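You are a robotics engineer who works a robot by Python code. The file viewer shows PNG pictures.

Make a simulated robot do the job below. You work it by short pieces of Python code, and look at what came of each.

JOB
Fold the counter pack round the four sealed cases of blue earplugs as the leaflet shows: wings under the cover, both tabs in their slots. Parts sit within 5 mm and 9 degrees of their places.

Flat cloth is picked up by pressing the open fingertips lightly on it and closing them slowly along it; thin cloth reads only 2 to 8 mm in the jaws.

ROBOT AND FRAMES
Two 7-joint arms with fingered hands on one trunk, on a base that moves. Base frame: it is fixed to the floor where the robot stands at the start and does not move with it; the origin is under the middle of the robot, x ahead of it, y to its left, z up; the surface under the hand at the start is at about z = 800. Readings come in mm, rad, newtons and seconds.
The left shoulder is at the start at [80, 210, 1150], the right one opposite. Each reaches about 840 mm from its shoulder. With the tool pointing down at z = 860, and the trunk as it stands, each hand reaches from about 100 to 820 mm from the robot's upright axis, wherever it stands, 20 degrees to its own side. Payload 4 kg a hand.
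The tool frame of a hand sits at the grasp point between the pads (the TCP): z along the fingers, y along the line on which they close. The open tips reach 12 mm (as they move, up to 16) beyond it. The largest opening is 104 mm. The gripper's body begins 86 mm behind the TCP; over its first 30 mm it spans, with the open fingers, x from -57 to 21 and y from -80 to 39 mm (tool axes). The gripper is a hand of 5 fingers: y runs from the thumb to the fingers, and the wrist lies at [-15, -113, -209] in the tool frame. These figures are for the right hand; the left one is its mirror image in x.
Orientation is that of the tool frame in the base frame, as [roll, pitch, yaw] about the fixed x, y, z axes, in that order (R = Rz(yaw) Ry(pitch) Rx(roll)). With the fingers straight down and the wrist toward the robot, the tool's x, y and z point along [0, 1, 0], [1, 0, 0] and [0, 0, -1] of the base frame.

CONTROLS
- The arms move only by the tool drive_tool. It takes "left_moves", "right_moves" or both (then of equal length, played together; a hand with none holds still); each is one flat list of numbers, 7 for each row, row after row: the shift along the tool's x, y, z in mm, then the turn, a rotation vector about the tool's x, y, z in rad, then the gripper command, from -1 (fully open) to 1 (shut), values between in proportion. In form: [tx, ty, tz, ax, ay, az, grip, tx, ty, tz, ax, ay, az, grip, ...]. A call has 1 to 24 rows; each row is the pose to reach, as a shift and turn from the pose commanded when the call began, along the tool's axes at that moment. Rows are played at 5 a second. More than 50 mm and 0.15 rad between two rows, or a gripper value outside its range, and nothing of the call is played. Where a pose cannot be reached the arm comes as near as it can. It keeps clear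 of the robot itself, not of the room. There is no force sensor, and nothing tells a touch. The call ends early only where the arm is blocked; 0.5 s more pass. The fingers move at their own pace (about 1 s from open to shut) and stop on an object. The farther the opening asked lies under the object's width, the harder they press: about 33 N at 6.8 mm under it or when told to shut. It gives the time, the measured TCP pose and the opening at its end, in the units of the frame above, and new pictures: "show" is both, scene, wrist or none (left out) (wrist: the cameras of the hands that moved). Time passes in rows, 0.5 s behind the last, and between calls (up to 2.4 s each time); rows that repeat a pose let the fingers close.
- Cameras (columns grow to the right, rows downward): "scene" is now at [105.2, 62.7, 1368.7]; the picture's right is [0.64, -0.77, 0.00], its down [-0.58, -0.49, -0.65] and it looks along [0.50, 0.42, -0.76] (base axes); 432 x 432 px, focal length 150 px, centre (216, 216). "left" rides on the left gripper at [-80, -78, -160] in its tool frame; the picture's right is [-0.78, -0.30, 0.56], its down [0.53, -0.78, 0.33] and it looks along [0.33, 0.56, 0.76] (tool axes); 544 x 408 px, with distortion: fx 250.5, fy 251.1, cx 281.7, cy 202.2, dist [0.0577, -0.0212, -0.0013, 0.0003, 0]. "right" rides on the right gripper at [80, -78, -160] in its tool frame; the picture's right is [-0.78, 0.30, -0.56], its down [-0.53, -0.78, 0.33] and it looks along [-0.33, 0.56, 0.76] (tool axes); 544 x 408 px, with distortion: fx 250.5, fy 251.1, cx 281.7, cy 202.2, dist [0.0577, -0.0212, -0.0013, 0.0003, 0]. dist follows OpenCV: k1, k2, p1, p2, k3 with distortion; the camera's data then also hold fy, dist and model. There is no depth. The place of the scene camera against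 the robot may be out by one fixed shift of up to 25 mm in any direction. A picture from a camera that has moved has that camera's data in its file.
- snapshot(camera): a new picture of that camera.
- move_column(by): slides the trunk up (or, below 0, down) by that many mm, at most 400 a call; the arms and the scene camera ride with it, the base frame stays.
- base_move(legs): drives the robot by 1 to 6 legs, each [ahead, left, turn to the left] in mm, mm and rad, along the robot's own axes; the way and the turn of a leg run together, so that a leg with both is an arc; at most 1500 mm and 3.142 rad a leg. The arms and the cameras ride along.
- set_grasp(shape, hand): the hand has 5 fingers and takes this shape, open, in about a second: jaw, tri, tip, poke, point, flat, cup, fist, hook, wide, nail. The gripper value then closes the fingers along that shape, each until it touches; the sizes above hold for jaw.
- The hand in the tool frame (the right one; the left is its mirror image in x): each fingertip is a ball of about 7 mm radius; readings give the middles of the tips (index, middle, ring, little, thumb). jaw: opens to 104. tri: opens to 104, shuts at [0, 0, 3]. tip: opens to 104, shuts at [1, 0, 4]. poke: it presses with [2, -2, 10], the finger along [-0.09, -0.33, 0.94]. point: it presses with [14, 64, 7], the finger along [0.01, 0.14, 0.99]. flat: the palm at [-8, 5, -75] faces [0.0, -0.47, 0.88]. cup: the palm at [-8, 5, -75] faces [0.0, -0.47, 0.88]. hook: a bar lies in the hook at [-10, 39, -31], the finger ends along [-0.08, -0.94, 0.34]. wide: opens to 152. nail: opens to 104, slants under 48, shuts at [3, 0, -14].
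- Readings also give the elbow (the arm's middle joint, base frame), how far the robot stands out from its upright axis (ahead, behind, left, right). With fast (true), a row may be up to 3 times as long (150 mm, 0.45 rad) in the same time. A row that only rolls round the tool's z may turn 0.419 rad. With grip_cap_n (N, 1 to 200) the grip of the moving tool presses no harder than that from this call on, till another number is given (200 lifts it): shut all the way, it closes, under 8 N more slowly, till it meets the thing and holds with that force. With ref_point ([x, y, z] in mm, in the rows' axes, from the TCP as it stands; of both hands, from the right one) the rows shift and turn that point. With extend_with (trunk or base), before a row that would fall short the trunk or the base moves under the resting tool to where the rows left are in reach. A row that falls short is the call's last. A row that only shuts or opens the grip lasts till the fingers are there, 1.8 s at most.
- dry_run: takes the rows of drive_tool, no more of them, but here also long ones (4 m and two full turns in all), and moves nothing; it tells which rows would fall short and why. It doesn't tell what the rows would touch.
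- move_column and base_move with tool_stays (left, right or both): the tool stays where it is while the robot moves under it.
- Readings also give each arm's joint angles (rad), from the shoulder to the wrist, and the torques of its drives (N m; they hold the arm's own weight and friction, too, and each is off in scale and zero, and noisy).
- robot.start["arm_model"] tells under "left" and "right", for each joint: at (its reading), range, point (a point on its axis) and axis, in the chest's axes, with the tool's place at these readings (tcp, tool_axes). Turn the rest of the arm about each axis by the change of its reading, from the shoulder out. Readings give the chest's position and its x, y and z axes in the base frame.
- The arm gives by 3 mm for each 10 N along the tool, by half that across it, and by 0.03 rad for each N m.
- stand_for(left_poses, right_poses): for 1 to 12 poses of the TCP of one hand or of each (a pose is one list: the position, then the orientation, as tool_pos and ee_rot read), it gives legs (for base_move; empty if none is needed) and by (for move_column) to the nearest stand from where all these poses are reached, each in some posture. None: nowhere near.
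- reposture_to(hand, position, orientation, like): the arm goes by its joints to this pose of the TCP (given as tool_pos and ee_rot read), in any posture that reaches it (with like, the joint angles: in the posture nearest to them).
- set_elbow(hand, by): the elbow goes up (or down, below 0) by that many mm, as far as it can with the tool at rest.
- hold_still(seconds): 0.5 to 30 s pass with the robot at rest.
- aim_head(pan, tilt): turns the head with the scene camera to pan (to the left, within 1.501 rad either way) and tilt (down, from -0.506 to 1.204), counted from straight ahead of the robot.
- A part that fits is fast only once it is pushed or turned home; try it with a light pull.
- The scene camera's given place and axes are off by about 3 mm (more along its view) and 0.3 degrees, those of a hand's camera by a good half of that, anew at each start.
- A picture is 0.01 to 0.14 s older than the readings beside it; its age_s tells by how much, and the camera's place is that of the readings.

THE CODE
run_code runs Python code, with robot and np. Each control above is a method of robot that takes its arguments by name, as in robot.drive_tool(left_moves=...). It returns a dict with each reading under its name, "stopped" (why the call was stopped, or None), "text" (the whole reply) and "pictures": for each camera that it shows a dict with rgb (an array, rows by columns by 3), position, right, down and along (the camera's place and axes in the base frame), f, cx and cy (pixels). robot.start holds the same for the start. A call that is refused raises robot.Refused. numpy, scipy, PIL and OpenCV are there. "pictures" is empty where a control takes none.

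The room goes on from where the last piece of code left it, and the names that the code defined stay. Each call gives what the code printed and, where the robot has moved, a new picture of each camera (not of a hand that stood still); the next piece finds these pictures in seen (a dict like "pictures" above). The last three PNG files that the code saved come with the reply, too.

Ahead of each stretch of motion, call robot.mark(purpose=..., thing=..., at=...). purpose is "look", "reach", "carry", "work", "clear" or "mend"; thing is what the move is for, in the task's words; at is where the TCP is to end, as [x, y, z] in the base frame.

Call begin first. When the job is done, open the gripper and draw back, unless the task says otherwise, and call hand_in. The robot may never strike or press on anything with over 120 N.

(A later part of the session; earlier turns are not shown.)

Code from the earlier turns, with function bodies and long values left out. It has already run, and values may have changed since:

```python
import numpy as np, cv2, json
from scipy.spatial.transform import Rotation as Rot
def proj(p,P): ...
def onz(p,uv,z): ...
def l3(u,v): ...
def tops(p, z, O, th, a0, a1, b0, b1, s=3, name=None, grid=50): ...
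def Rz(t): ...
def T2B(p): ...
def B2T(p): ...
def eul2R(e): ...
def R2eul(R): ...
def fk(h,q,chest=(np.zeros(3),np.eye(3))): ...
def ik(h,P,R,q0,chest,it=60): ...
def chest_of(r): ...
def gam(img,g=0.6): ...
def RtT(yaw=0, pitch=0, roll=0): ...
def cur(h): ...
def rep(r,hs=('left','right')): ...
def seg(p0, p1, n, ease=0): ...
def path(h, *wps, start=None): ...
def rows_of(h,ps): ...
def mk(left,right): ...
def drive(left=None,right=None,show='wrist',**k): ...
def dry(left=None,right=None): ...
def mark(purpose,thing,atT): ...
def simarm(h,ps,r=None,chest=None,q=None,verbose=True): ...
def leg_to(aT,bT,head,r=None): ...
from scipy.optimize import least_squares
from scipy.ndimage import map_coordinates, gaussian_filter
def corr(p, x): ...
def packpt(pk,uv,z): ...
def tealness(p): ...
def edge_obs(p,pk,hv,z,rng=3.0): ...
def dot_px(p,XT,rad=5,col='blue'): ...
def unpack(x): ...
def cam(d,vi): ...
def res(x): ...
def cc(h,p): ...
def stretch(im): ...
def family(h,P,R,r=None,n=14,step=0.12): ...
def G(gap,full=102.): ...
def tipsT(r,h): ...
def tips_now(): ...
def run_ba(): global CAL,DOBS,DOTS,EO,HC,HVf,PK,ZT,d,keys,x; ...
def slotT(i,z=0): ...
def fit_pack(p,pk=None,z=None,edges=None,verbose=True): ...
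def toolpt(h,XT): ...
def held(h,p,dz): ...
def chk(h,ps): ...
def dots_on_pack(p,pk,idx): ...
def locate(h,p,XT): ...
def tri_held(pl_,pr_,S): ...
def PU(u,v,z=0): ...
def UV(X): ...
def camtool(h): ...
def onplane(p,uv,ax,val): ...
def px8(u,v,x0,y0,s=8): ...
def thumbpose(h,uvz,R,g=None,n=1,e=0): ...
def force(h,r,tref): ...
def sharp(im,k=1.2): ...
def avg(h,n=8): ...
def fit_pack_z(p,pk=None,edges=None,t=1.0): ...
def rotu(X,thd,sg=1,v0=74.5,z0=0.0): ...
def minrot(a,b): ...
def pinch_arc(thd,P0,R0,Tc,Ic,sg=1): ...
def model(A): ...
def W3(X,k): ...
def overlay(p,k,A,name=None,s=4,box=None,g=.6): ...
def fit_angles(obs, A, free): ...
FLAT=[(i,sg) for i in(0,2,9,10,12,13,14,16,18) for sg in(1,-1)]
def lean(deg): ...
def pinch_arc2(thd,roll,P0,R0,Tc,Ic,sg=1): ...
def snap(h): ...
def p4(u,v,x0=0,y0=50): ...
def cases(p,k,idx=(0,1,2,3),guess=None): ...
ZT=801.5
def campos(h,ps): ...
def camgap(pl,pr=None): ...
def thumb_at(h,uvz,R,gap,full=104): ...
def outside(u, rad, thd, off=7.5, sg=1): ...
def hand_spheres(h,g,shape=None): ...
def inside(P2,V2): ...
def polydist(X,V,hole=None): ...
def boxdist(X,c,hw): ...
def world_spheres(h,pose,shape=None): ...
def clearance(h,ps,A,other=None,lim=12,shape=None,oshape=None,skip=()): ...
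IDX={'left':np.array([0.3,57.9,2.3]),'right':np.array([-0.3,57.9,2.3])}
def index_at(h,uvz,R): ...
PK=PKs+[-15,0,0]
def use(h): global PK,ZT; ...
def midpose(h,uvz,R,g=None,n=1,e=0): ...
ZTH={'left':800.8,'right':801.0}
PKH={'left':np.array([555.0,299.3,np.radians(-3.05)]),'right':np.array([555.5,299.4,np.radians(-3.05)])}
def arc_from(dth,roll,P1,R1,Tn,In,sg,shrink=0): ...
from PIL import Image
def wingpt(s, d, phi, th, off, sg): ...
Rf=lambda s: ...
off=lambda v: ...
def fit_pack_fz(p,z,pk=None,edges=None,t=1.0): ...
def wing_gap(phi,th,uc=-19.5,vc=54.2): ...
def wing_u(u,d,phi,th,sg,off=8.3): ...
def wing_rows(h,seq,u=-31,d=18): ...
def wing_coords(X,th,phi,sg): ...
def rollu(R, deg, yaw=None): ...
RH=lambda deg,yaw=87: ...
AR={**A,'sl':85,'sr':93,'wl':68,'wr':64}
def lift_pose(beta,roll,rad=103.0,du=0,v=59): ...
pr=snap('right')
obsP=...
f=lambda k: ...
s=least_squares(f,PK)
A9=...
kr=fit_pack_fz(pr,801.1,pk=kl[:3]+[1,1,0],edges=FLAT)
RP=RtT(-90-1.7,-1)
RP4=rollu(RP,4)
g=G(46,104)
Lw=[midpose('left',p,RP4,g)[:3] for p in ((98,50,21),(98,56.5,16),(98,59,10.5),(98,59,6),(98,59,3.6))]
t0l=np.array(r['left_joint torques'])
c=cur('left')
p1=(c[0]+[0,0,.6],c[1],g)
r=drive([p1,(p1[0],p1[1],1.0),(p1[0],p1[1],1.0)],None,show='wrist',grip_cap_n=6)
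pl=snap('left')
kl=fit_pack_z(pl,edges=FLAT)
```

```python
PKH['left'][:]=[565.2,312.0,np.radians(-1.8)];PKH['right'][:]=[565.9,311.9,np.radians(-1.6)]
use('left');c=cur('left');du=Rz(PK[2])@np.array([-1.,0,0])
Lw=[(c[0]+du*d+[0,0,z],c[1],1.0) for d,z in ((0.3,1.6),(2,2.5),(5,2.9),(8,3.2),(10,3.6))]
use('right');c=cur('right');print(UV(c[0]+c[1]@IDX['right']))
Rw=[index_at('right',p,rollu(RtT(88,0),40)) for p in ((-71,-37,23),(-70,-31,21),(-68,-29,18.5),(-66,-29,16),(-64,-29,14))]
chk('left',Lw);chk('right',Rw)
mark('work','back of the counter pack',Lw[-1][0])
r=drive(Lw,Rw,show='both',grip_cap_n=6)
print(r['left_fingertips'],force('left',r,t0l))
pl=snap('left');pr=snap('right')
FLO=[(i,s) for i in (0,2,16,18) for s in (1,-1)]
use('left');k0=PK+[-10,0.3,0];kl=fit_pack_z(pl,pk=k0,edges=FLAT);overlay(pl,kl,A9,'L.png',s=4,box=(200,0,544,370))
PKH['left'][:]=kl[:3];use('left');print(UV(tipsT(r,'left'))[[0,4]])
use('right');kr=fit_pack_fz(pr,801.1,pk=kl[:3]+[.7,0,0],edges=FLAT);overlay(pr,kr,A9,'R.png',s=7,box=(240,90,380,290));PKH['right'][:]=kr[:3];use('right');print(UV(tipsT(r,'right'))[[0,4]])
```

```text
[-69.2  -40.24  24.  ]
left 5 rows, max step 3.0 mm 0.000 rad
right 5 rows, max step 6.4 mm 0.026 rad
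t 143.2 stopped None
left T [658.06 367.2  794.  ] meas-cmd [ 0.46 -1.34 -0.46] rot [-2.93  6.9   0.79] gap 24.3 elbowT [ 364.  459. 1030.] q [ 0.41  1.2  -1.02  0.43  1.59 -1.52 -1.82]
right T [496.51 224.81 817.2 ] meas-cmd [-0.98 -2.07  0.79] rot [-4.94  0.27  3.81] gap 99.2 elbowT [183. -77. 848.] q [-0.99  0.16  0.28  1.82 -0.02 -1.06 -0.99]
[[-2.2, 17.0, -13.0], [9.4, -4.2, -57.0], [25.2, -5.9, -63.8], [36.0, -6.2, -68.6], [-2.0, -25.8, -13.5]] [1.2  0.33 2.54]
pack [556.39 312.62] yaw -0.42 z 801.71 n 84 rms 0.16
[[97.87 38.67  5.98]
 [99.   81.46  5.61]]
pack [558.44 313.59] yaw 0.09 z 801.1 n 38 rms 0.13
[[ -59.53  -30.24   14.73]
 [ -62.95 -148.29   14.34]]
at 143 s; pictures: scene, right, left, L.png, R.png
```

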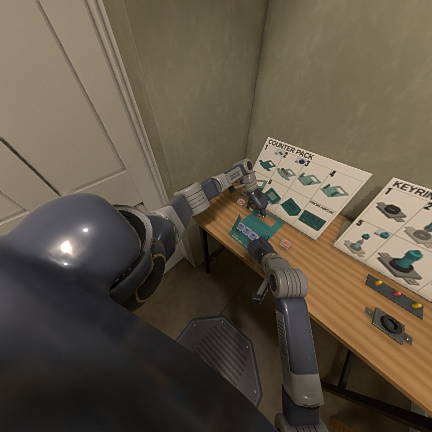

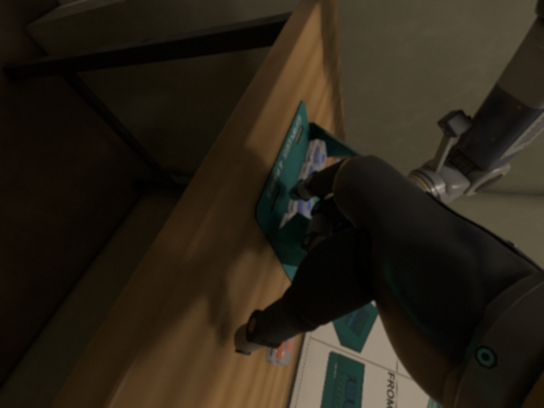

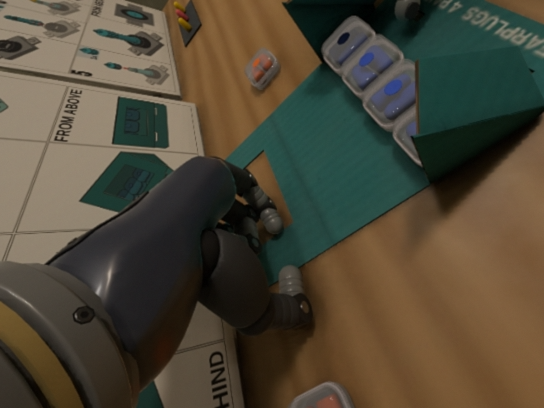

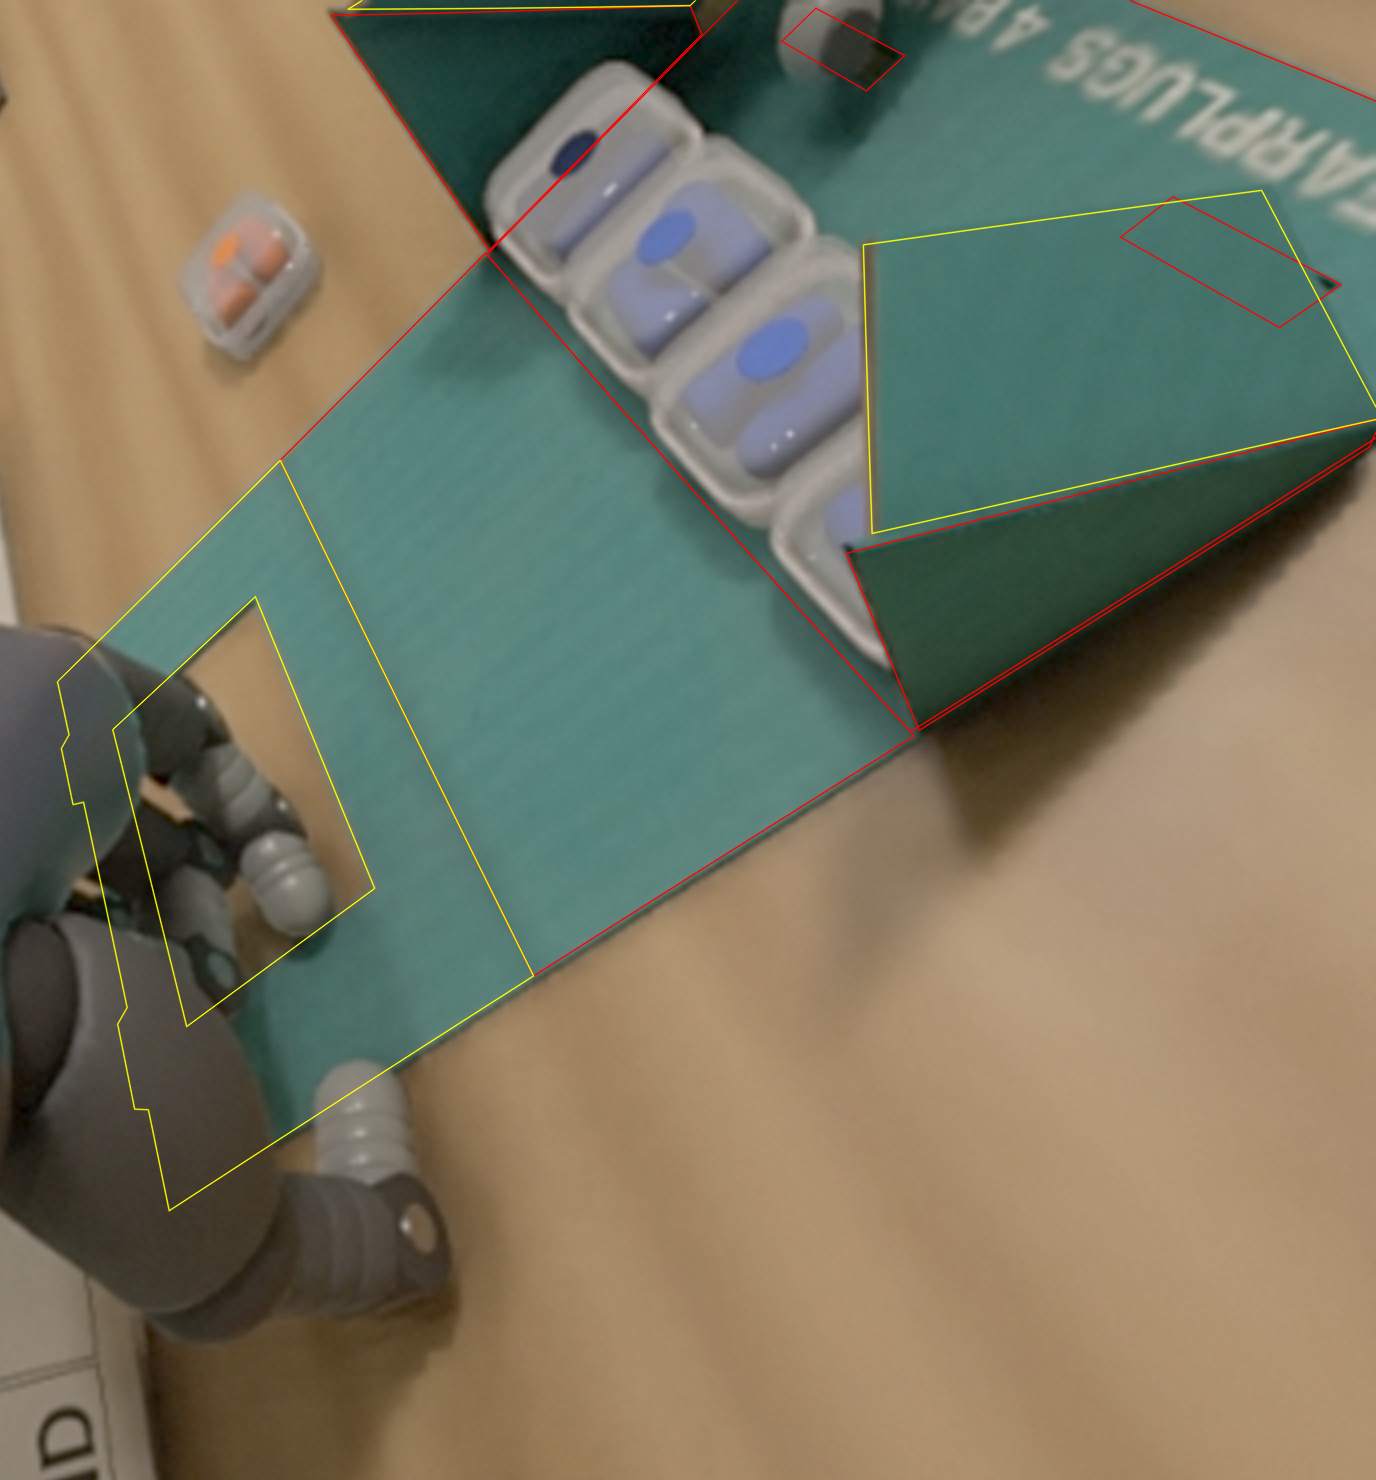

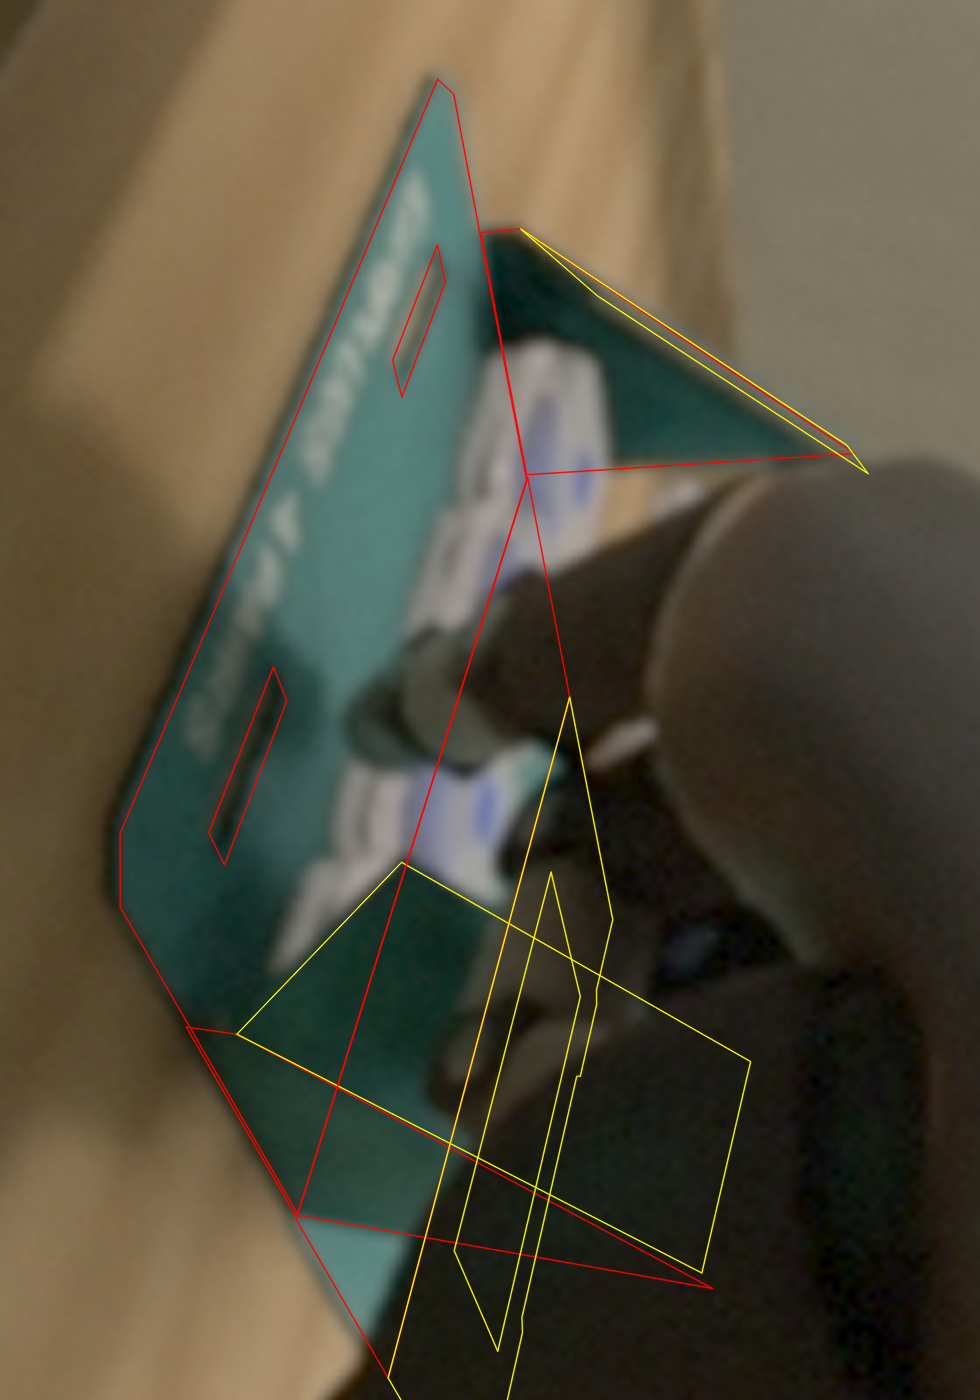

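```python
PKH['right'][:]=[557.8,313.0,np.radians(-0.2)];ZTH['left']=801.3
use('right');RHo=rollu(RtT(89,3),40);t0r=np.array(r['right_joint torques'])
Rw=[index_at('right',p,R_) for p,R_ in (((-54,-29,13),rollu(RtT(88.5,2),40)),((-50.5,-29,10),RHo),((-50,-29,7),RHo),((-50,-29,5),RHo))]
use('left');c=cur('left');X0=PU(98.4,60,1.0)-np.array([.4,-1.2,-.4]);P0,R0=c[0].copy(),c[1].copy();U0=UV(X0);print(U0)
def lift_pose(beta,roll,shr):
    Q=rollu(np.eye(3),roll);b=np.radians(beta);rad=U0[0]-shr
    return (PU(rad*np.cos(b),U0[1],U0[2]+rad*np.sin(b))+Q@(P0-X0),Q@R0,1.0)
bs=[2,6,12,19,26,33,40];Lw=[c]*3+[lift_pose(b,b*.66,min(1.5,b/16)) for b in bs]
chk('left',Lw);chk('right',Rw)
clearance('right',Rw,A9,lim=8)
t=dry(Lw,Rw)
if 'every row is in reach' in t:
    mark('work','back of the counter pack',Lw[-1][0])
    r=drive(Lw,Rw,show='both',grip_cap_n=6)
    print(r['left_fingertips'],r['right_fingertips'],force('left',r,t0l),force('right',r,t0r))
    pl=snap('left');pr=snap('right');A10={**A9,'b':37,'c':8}
    use('left');kl=np.r_[PK,ZT];overlay(pl,kl,A10,'L.png',s=3);print(UV(tipsT(r,'left'))[[0,4]])
    use('right');kr=np.r_[PK,ZT];overlay(pr,kr,A10,'R.png',s=5,box=(220,60,480,320));print(UV(tipsT(r,'right'))[[0,4]])
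```

```text
[97.99 61.2   1.4 ]
left 10 rows, max step 12.0 mm 0.081 rad
right 4 rows, max step 3.8 mm 0.020 rad
right 0 table/index 4
right 1 cases/index 5, table/index 1
right 2 cases/index 4, table/index -2
right 3 cases/index 4, table/index -4
every row is in reach
left fingertips at the last pose, as now bent (base frame): [[494.0, 524.0, 869.0], [476.0, 541.0, 912.0], [485.0, 546.0, 926.0], [492.0, 548.0, 936.0], [482.0, 564.0, 869.0]]
right fingertips at the last pose, as now bent (base frame): [[398.0, 422.0, 807.0], [390.0, 357.0, 852.0], [397.0, 357.0, 868.0], [401.0, 357.0, 881.0], [428.0, 309.0, 810.0]]
t 145.7 stopped None
left T [637.85 369.26 858.7 ] meas-cmd [0.95 0.56 0.11] rot [0.5  5.44 3.67] gap 24.4 elbowT [258. 520. 973.] q [ 0.85  0.97 -1.07  1.25  1.49 -1.29 -1.74]
right T [501.53 225.12 811.8 ] meas-cmd [-1.7  -1.38  2.33] rot [ 5.38 -1.07  4.17] gap 99.3 elbowT [186. -72. 852.] q [-0.99  0.18  0.27  1.79 -0.05 -1.07 -0.98]
[[-2.2, 17.0, -13.0], [9.0, -2.9, -57.9], [25.1, -5.3, -65.4], [36.9, -5.0, -70.4], [-2.0, -25.8, -13.5]] [[0.0, 58.8, 1.7], [-8.7, -3.3, -46.6], [-25.2, -6.9, -54.7], [-35.9, -7.9, -62.1], [0.4, -59.6, 2.0]] [-2.23  2.84  0.95] [-0.73  0.11  4.18]
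[[72.19 40.51 67.63]
 [73.19 83.3  67.95]]
[[ -52.51  -29.42    7.89]
 [ -57.38 -147.7    10.44]]
at 146 s; pictures: scene, right, left, L.png, R.png
```

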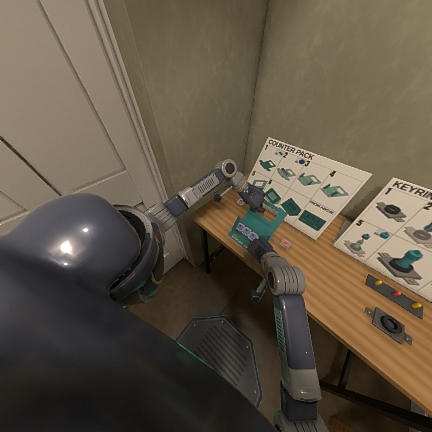

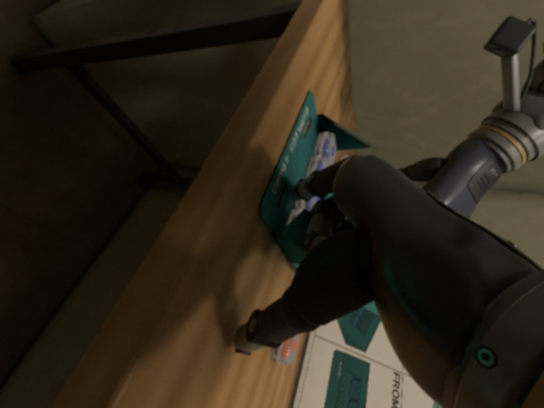

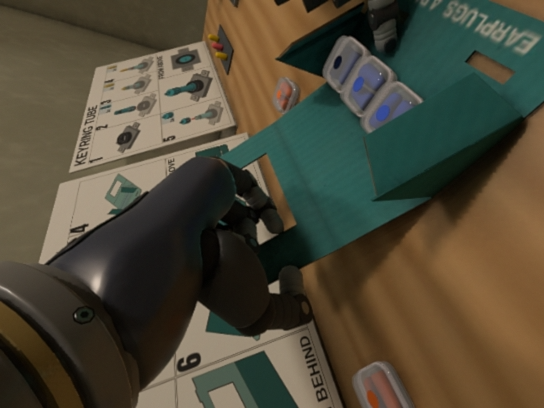

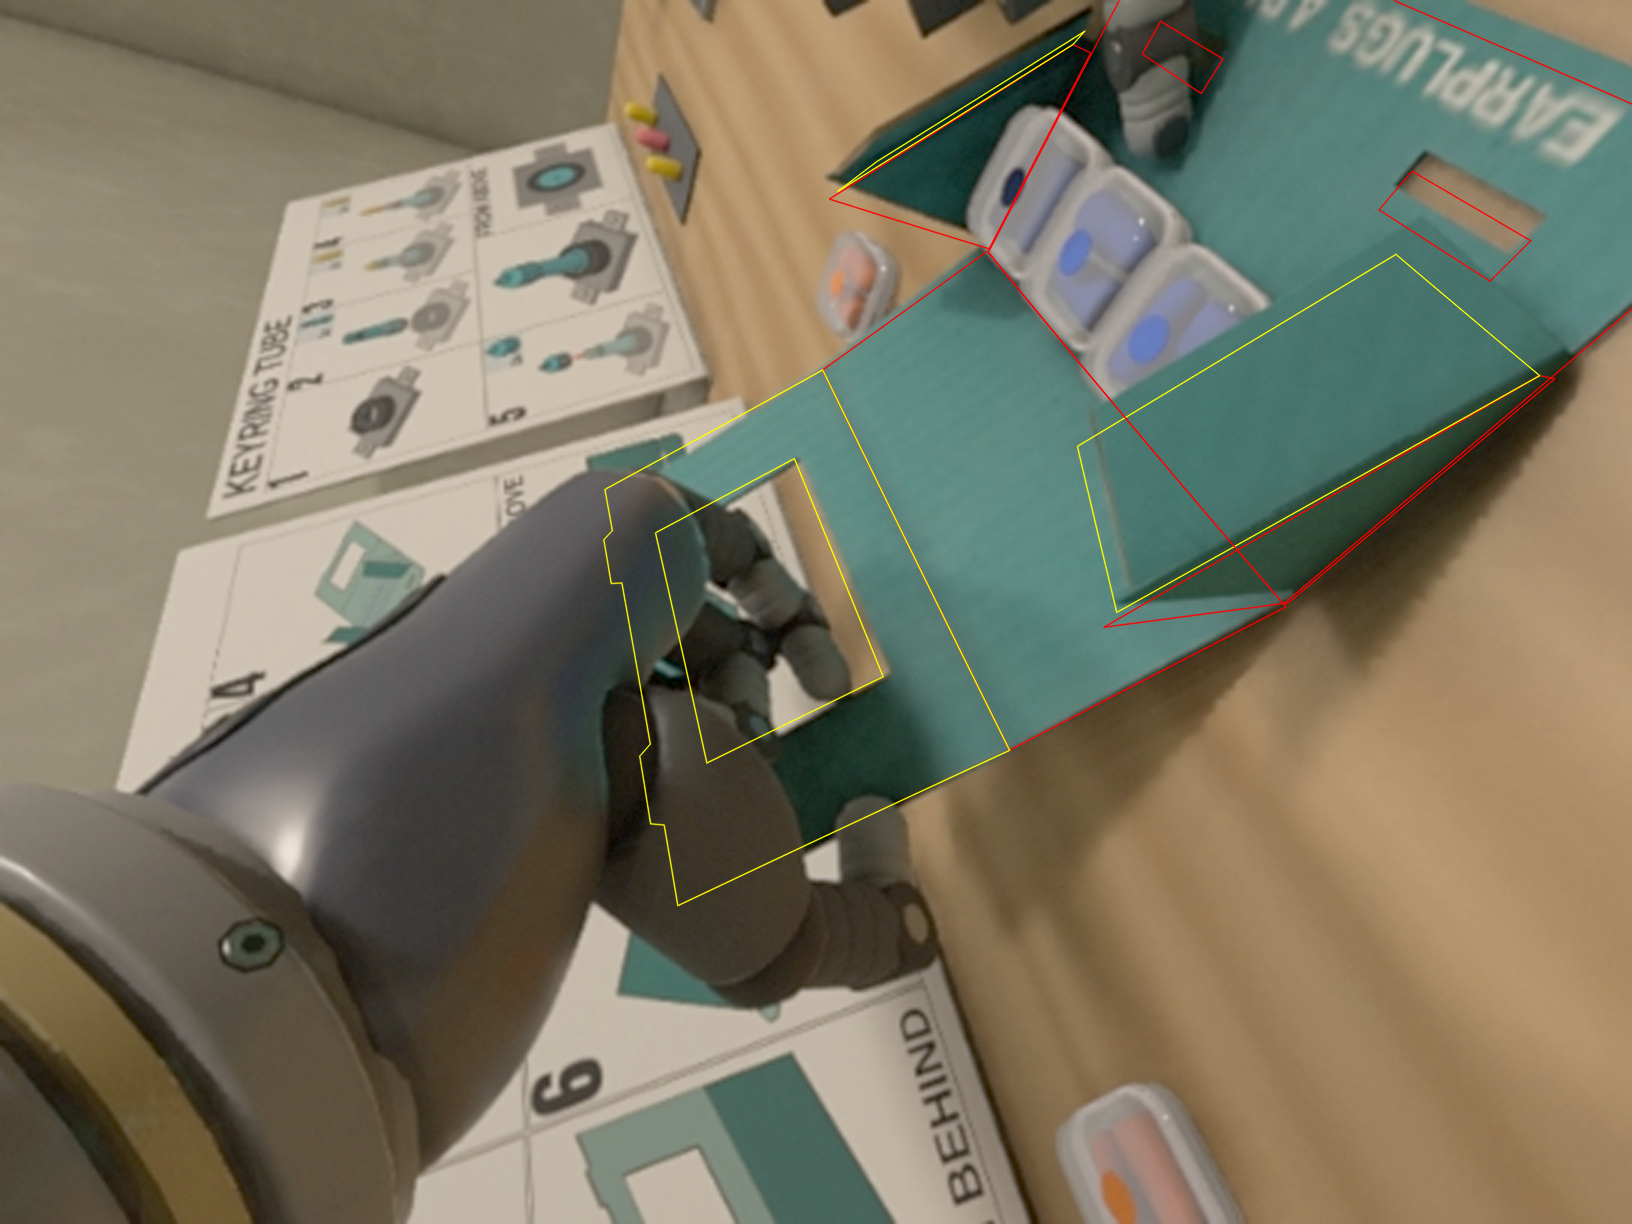

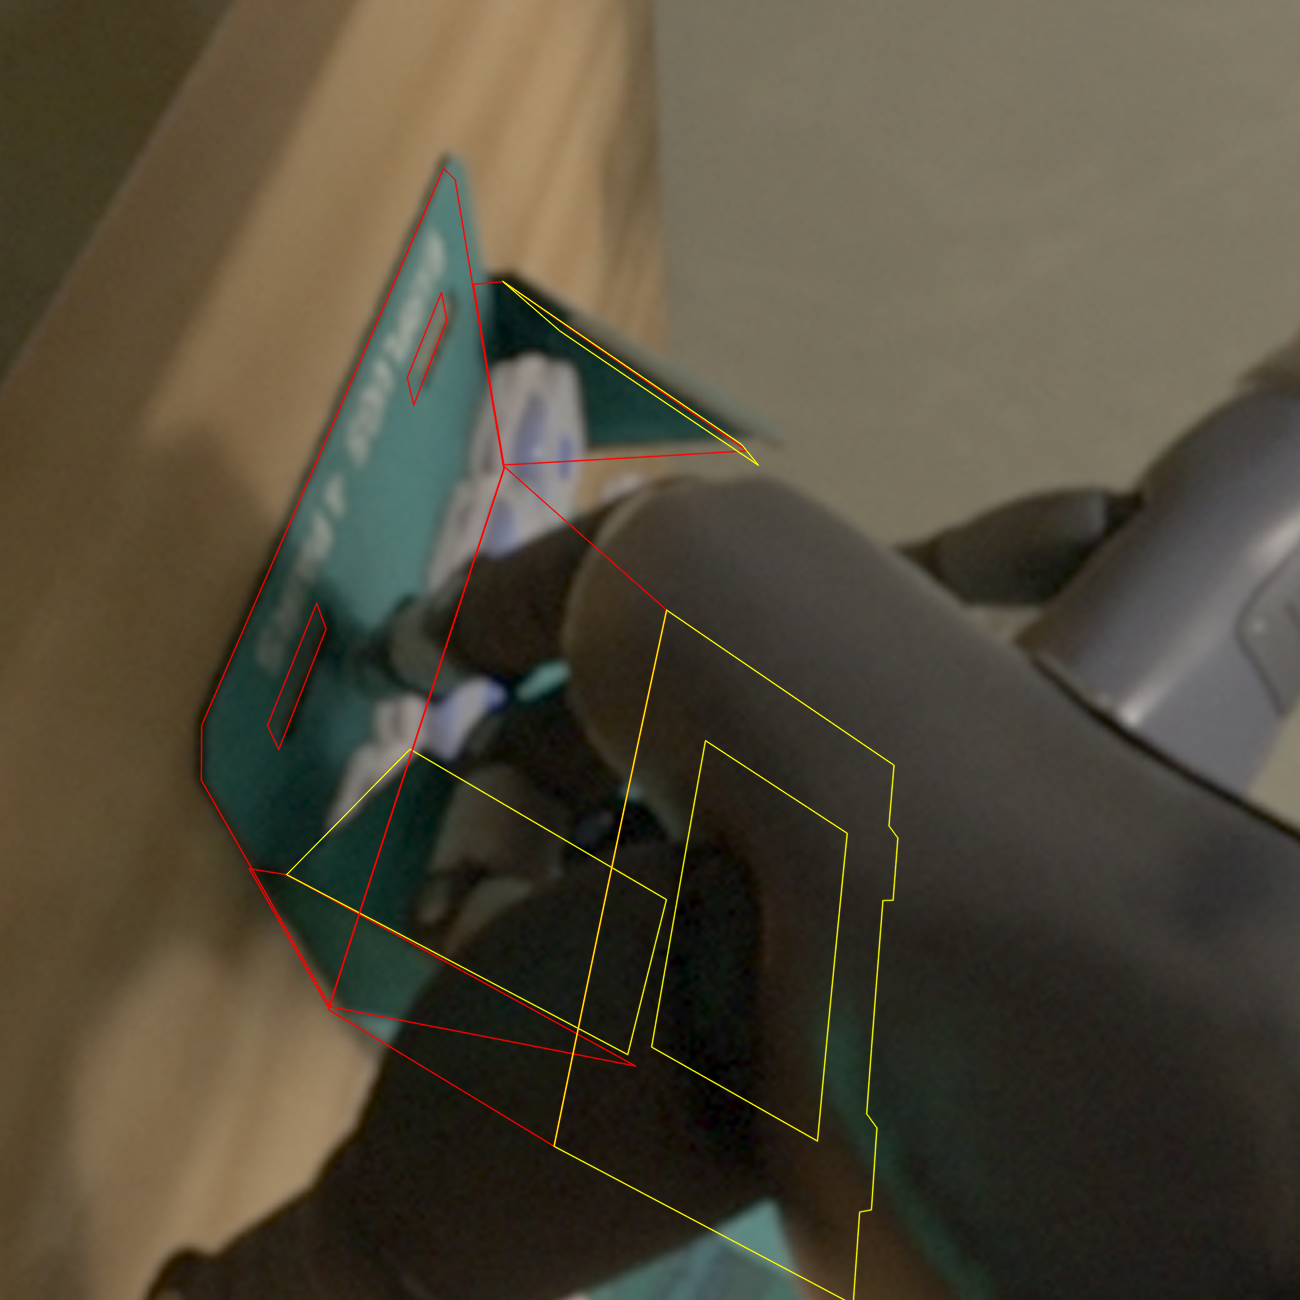

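```python
def W4(X,k):
    # k=(a,b,yaw,z,tilt about the floor's front edge in deg)
    X=np.atleast_2d(X).astype(float);X=Rot.from_rotvec([0,-np.radians(k[4]),0]).apply(X-[-85,0,0])+[-85,0,0];return W3(X,k)
def fit_all(obs,k,A,free,fk_=(0,1,2,4),verbose=True):
    k=np.array(k,float)
    def f(x):
        kk=k.copy();kk[list(fk_)]=x[:len(fk_)];M=model({**A,**dict(zip(free,x[len(fk_):]))})
        return np.concatenate([proj(p,W4(M[n][i],kk))[0]-uv for p,n,i,uv in obs])
    s=least_squares(f,np.r_[k[list(fk_)],[A[n] for n in free]],x_scale='jac');k[list(fk_)]=s.x[:len(fk_)];B={**A,**dict(zip(free,s.x[len(fk_):].round(1)))}
    if verbose: print('pack',k[:2],'yaw %.2f z %.1f tilt %.1f'%(np.degrees(k[2]),k[3],k[4]),{n:float(B[n]) for n in free},'res',s.fun.round(1))
    return k,B
q=lambda x,y:px8(x,y,0,0,3)
obs=[(pl,'slotl',0,q(1425,153)),(pl,'slotl',1,q(1546,215)),(pl,'slotl',2,q(1508,256)),(pl,'slotl',3,q(1394,185)),(pl,'floor',2,q(1290,594)),(pl,'sr',2,q(827,178)),(pl,'sl',2,q(1119,600)),(pl,'wl',2,q(1090,412)),(pl,'win',3,q(800,459)),(pl,'win',0,q(889,677)),(pl,'wr',2,q(880,131))]
use('left');k5,A10=fit_all(obs,np.r_[PK,ZT,0],A10,['b','c','sl','sr','wl','wr'])
```

```text
pack [553.33 313.37] yaw 0.31 z 801.3 tilt 3.0 {'b': 25.8, 'c': 27.9, 'sl': 82.5, 'sr': 93.7, 'wl': 62.5, 'wr': 54.8} res [ 0.2 -1.6  1.6 -0.2 -0.   0.1 -1.   0.9 -0.7 -0.7 -0.4  0.5 -0.9  0.9 -0.2 -0.1 -0.6  0.2  0.5 -0.1 -0.2  0.1]
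at 146 s; pictures: none, as the robot has not moved
```

```python
def edge_fit(pics,k,A,free,fk_=(0,1,2,4),panels=('floor','slotl','slotr','b','c','win','sl','sr','wl','wr'),rngs=(5,3,2.5),hi_t=25,lo_t=-3,prior=None,extra=(),verbose=True):
    k=np.array(k,float);A=dict(A);TM=[tealness(p) for p in pics]
    for rng in rngs:
        M=model(A);E=[]
        for ip,(p,Tm) in enumerate(zip(pics,TM)):
            H,W=Tm.shape
            for n in panels:
                X=M[n]
                for i in range(len(X)):
                    j=(i+1)%len(X);Ln=np.linalg.norm(X[j]-X[i])
                    if Ln<6: continue
                    for s in np.arange(3,Ln-2.9,4)/Ln:
                        Y=X[i]+(X[j]-X[i])*s;u=proj(p,W4(np.array([Y,Y+(X[j]-X[i])/Ln]),k));t=u[1]-u[0];t/=np.linalg.norm(t)+1e-9;nn=np.array([-t[1],t[0]])
                        if not(7<u[0,0]<W-8 and 7<u[0,1]<H-8): continue
                        kk=np.arange(-rng,rng+.01,.25);v=np.mean([map_coordinates(Tm,[u[0,1]+kk*nn[1]+w*t[1],u[0,0]+kk*nn[0]+w*t[0]],order=1) for w in(-1,0,1)],0)
                        hi,lo=max(v[0],v[-1]),min(v[0],v[-1])
                        if hi<hi_t or lo>lo_t: continue
                        sgn=1 if v[0]>v[-1] else -1
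                        cen=proj(p,W4(X.mean(0),k))[0];inside=np.sign((cen-u[0])@nn)*(-1 if n in('win','slotl','slotr') else 1)
                        if inside==sgn: continue
                        d=(v-(hi+lo)/2)*sgn;ix=np.where((d[:-1]>0)&(d[1:]<=0))[0]
                        if len(ix)!=1: continue
                        E.append((ip,n,i,j,s,u[0]+(kk[ix[0]]+.25*d[ix[0]]/(d[ix[0]]-d[ix[0]+1]))*nn,nn))
        def f(x):
            kk=k.copy();kk[list(fk_)]=x[:len(fk_)];B={**A,**dict(zip(free,x[len(fk_):]))};M=model(B);o=[]
            for ip,p in enumerate(pics):
                e=[z for z in E if z[0]==ip]
                if e: o+=list(((proj(p,W4(np.array([M[n][i]+(M[n][j]-M[n][i])*s for _,n,i,j,s,_,_ in e]),kk))-np.array([z[5] for z in e]))*np.array([z[6] for z in e])).sum(1)/.5)
            for p,n,i,uv in extra: o+=list((proj(p,W4(M[n][i],kk))[0]-uv)/.5)
            if prior: o+=[(B[n]-m)/sd for n,(m,sd) in prior.items()]
            return np.array(o)
        s=least_squares(f,np.r_[k[list(fk_)],[A[n] for n in free]],loss='soft_l1',x_scale='jac');k[list(fk_)]=s.x[:len(fk_)];A.update(zip(free,s.x[len(fk_):]))
    if verbose:
        sd=np.sqrt(np.diag(np.linalg.pinv(s.jac.T@s.jac)))[len(fk_):]
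        from collections import Counter
        print('pack',k[:2],'yaw %.2f z %.1f tilt %.1f'%(np.degrees(k[2]),k[3],k[4]),{n:'%.1f+-%.1f'%(A[n],d) for n,d in zip(free,sd)},'rms %.2f'%(np.sqrt(np.mean(s.fun**2))*.5),dict(Counter(z[1] for z in E)))
    return k,A
def overlay4(p,k,A,name=None,s=4,box=None,g=.6,only=None):
    im=cv2.resize(gam(p['rgb'],g),None,fx=s,fy=s,interpolation=cv2.INTER_CUBIC)
    for n,X in model(A).items():
        if only and n not in only: continue
        Xs=np.concatenate([np.linspace(a,b,8) for a,b in zip(X,np.roll(X,-1,0))]);u=(proj(p,W4(Xs,k))+.5)*s-.5
        cv2.polylines(im,[np.round(np.clip(u,-9000,9000)*16).astype(np.int32)],False,(255,255,0) if n[0] in 'wc' else (255,0,0),1,cv2.LINE_AA,4)
    if box: im=im[box[1]*s:box[3]*s,box[0]*s:box[2]*s]
    Image.fromarray(im).save(name)
for c0,b0 in ((8,33),(28,26)):
    k6,A11=edge_fit([pl],k5,{**A10,'b':b0,'c':c0},['b','c','sl','sr','wl','wr'],extra=[o for o in obs if o[1] in('sl','sr','wl','wr')])
overlay4(pl,k6,A11,'L.png',s=4,box=(190,0,544,320))
```

```text
pack [552.76 312.65] yaw -0.18 z 801.3 tilt 1.3 {'b': '33.3+-0.5', 'c': '6.0+-1.2', 'sl': '83.9+-0.3', 'sr': '91.3+-1.2', 'wl': '58.3+-1.6', 'wr': '55.3+-1.4'} rms 0.37 {'floor': 5, 'slotl': 8, 'b': 27, 'c': 11, 'win': 23, 'sr': 2}
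pack [552.74 312.64] yaw -0.20 z 801.3 tilt 1.3 {'b': '33.1+-0.5', 'c': '6.3+-1.3', 'sl': '83.8+-0.3', 'sr': '91.7+-1.0', 'wl': '58.4+-1.6', 'wr': '55.7+-1.6'} rms 0.37 {'floor': 5, 'slotl': 8, 'b': 25, 'c': 11, 'win': 23, 'sr': 2, 'wr': 1}
at 146 s; pictures: L.png
```

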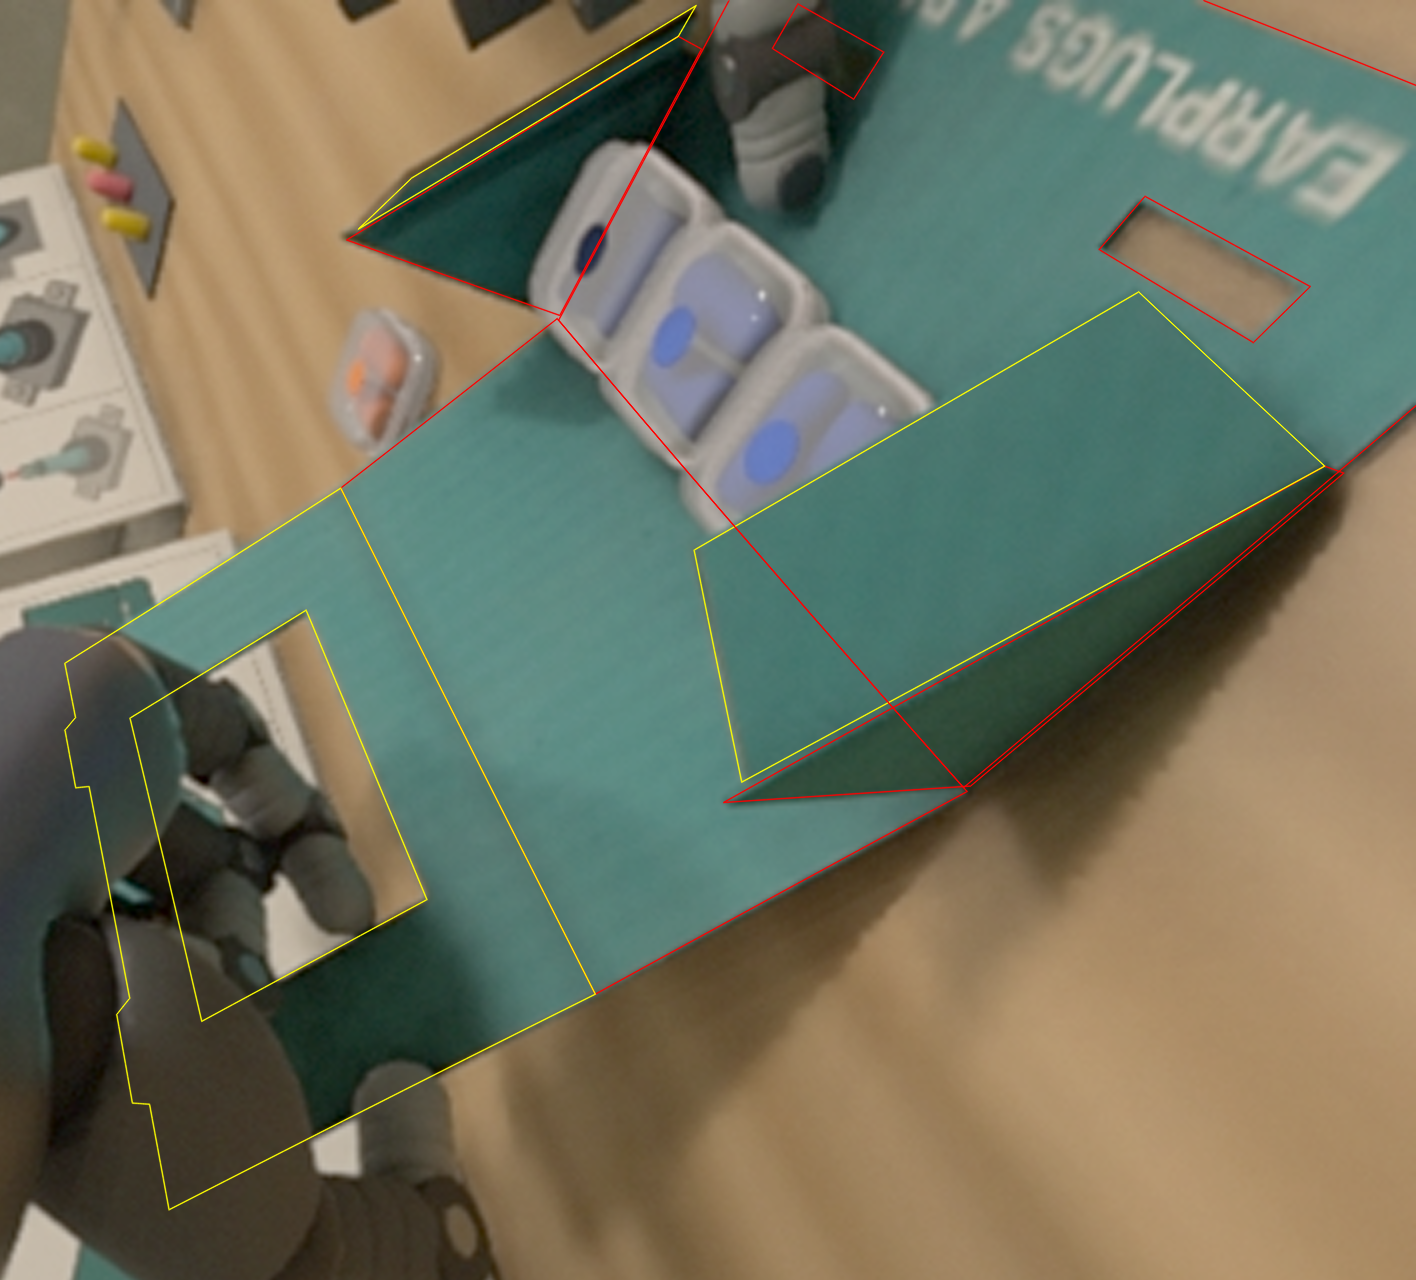

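```python
use('left');c=cur('left');Xc=PU(96.5*np.cos(np.radians(40)),U0[1],U0[2]+96.5*np.sin(np.radians(40)))
PKH['left'][:]=[552.8,312.6,np.radians(-0.25)];PKH['right'][:]=[554.2,313.0,np.radians(-0.1)];use('left')
P0,R0,X0=c[0].copy(),c[1].copy(),Xc;U1=UV(Xc);b0=np.degrees(np.arctan2(U1[2]-1.4,U1[0]));print(U1,b0,np.hypot(U1[2]-1.4,U1[0]))
def lift2(beta,rad,k=.68):
    Q=rollu(np.eye(3),(beta-b0)*k);b=np.radians(beta)
    return (PU(rad*np.cos(b),U1[1],1.4+rad*np.sin(b))+Q@(P0-X0),Q@R0,1.0)
bs=[43,50,58,66,74,81,87,92,95];Lw=[lift2(b,rd) for b,rd in zip(bs,[98.8,98.3,98,97.8,97.6,97.5,97.4,97.2,97])]
c=cur('right');Rw=[(c[0]+[-.5,0,-.7],c[1],-1.0)]
chk('left',Lw);clearance('left',[(p[0],p[1],G(29,104)) for p in Lw[-3:]],[{**A11,'b':min(90,b-2.5),'c':max(7,(b-90)*2.9)} for b in bs[-3:]],lim=12)
t=dry(Lw,Rw);simarm('left',Lw[-1:])
if 'every row is in reach' in t:
    mark('work','back of the counter pack',Lw[-1][0])
    r=drive(Lw,Rw,show='both',grip_cap_n=6)
    print(r['left_fingertips'],r['right_fingertips'][0],force('right',r,t0r))
    pl=snap('left');pr=snap('right');A12={**A11,'b':89,'c':14}
    use('left');k6=np.r_[PK,ZT,0];overlay4(pl,k6,A12,'L.png',s=3);print(UV(tipsT(r,'left'))[[0,4]])
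    use('right');overlay4(pr,np.r_[PK,ZT,0],A12,'R.png',s=5,box=(220,60,480,320));print(UV(tipsT(r,'right'))[[0,4]])
```

```text
[77.7  61.01 63.43] 38.59967643314095 99.42534340805226
left 9 rows, max step 13.7 mm 0.095 rad
left 0 c/thumb -2
left 1 c/thumb -2
left 2 c/thumb -3
every row is in reach
left fingertips at the last pose, as now bent (base frame): [[410.0, 498.0, 901.0], [368.0, 506.0, 928.0], [367.0, 508.0, 945.0], [365.0, 507.0, 959.0], [397.0, 538.0, 902.0]]
right fingertips at the last pose, as now bent (base frame): [[397.0, 423.0, 806.0], [389.0, 357.0, 851.0], [397.0, 357.0, 868.0], [401.0, 357.0, 880.0], [428.0, 309.0, 810.0]]
left 0 q [ 1.54  0.35 -1.21  1.82  1.42 -1.21 -2.39] err 0.0 elb [106. 407. 867.] wr [367. 487. 990.]
t 147.9 stopped None
left T [553.45 368.55 899.3 ] meas-cmd [ 0.22 -0.52  0.97] rot [-0.98  5.29  7.74] gap 0.1 elbowT [105. 408. 867.] q [ 1.54  0.35 -1.22  1.84  1.41 -1.2  -2.37]
right T [501.89 225.95 814.  ] meas-cmd [-0.83 -0.55  5.23] rot [14.46 -4.33  3.91] gap 91.6 elbowT [186. -72. 852.] q [-0.99  0.18  0.27  1.79 -0.04 -1.06 -0.97]
[[-5.1, 2.7, -14.2], [9.2, -4.0, -49.9], [24.8, -7.0, -58.2], [36.2, -8.1, -63.6], [-2.0, -8.5, -15.2]] [-0.1, 49.2, 5.0] [0.3  2.64 5.84]
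[[-14.73  53.55  98.44]
 [-14.29  64.7  101.85]]
[[ -46.77  -38.2     8.34]
 [ -53.69 -146.75   12.1 ]]
at 149 s; pictures: scene, right, left, L.png, R.png
```

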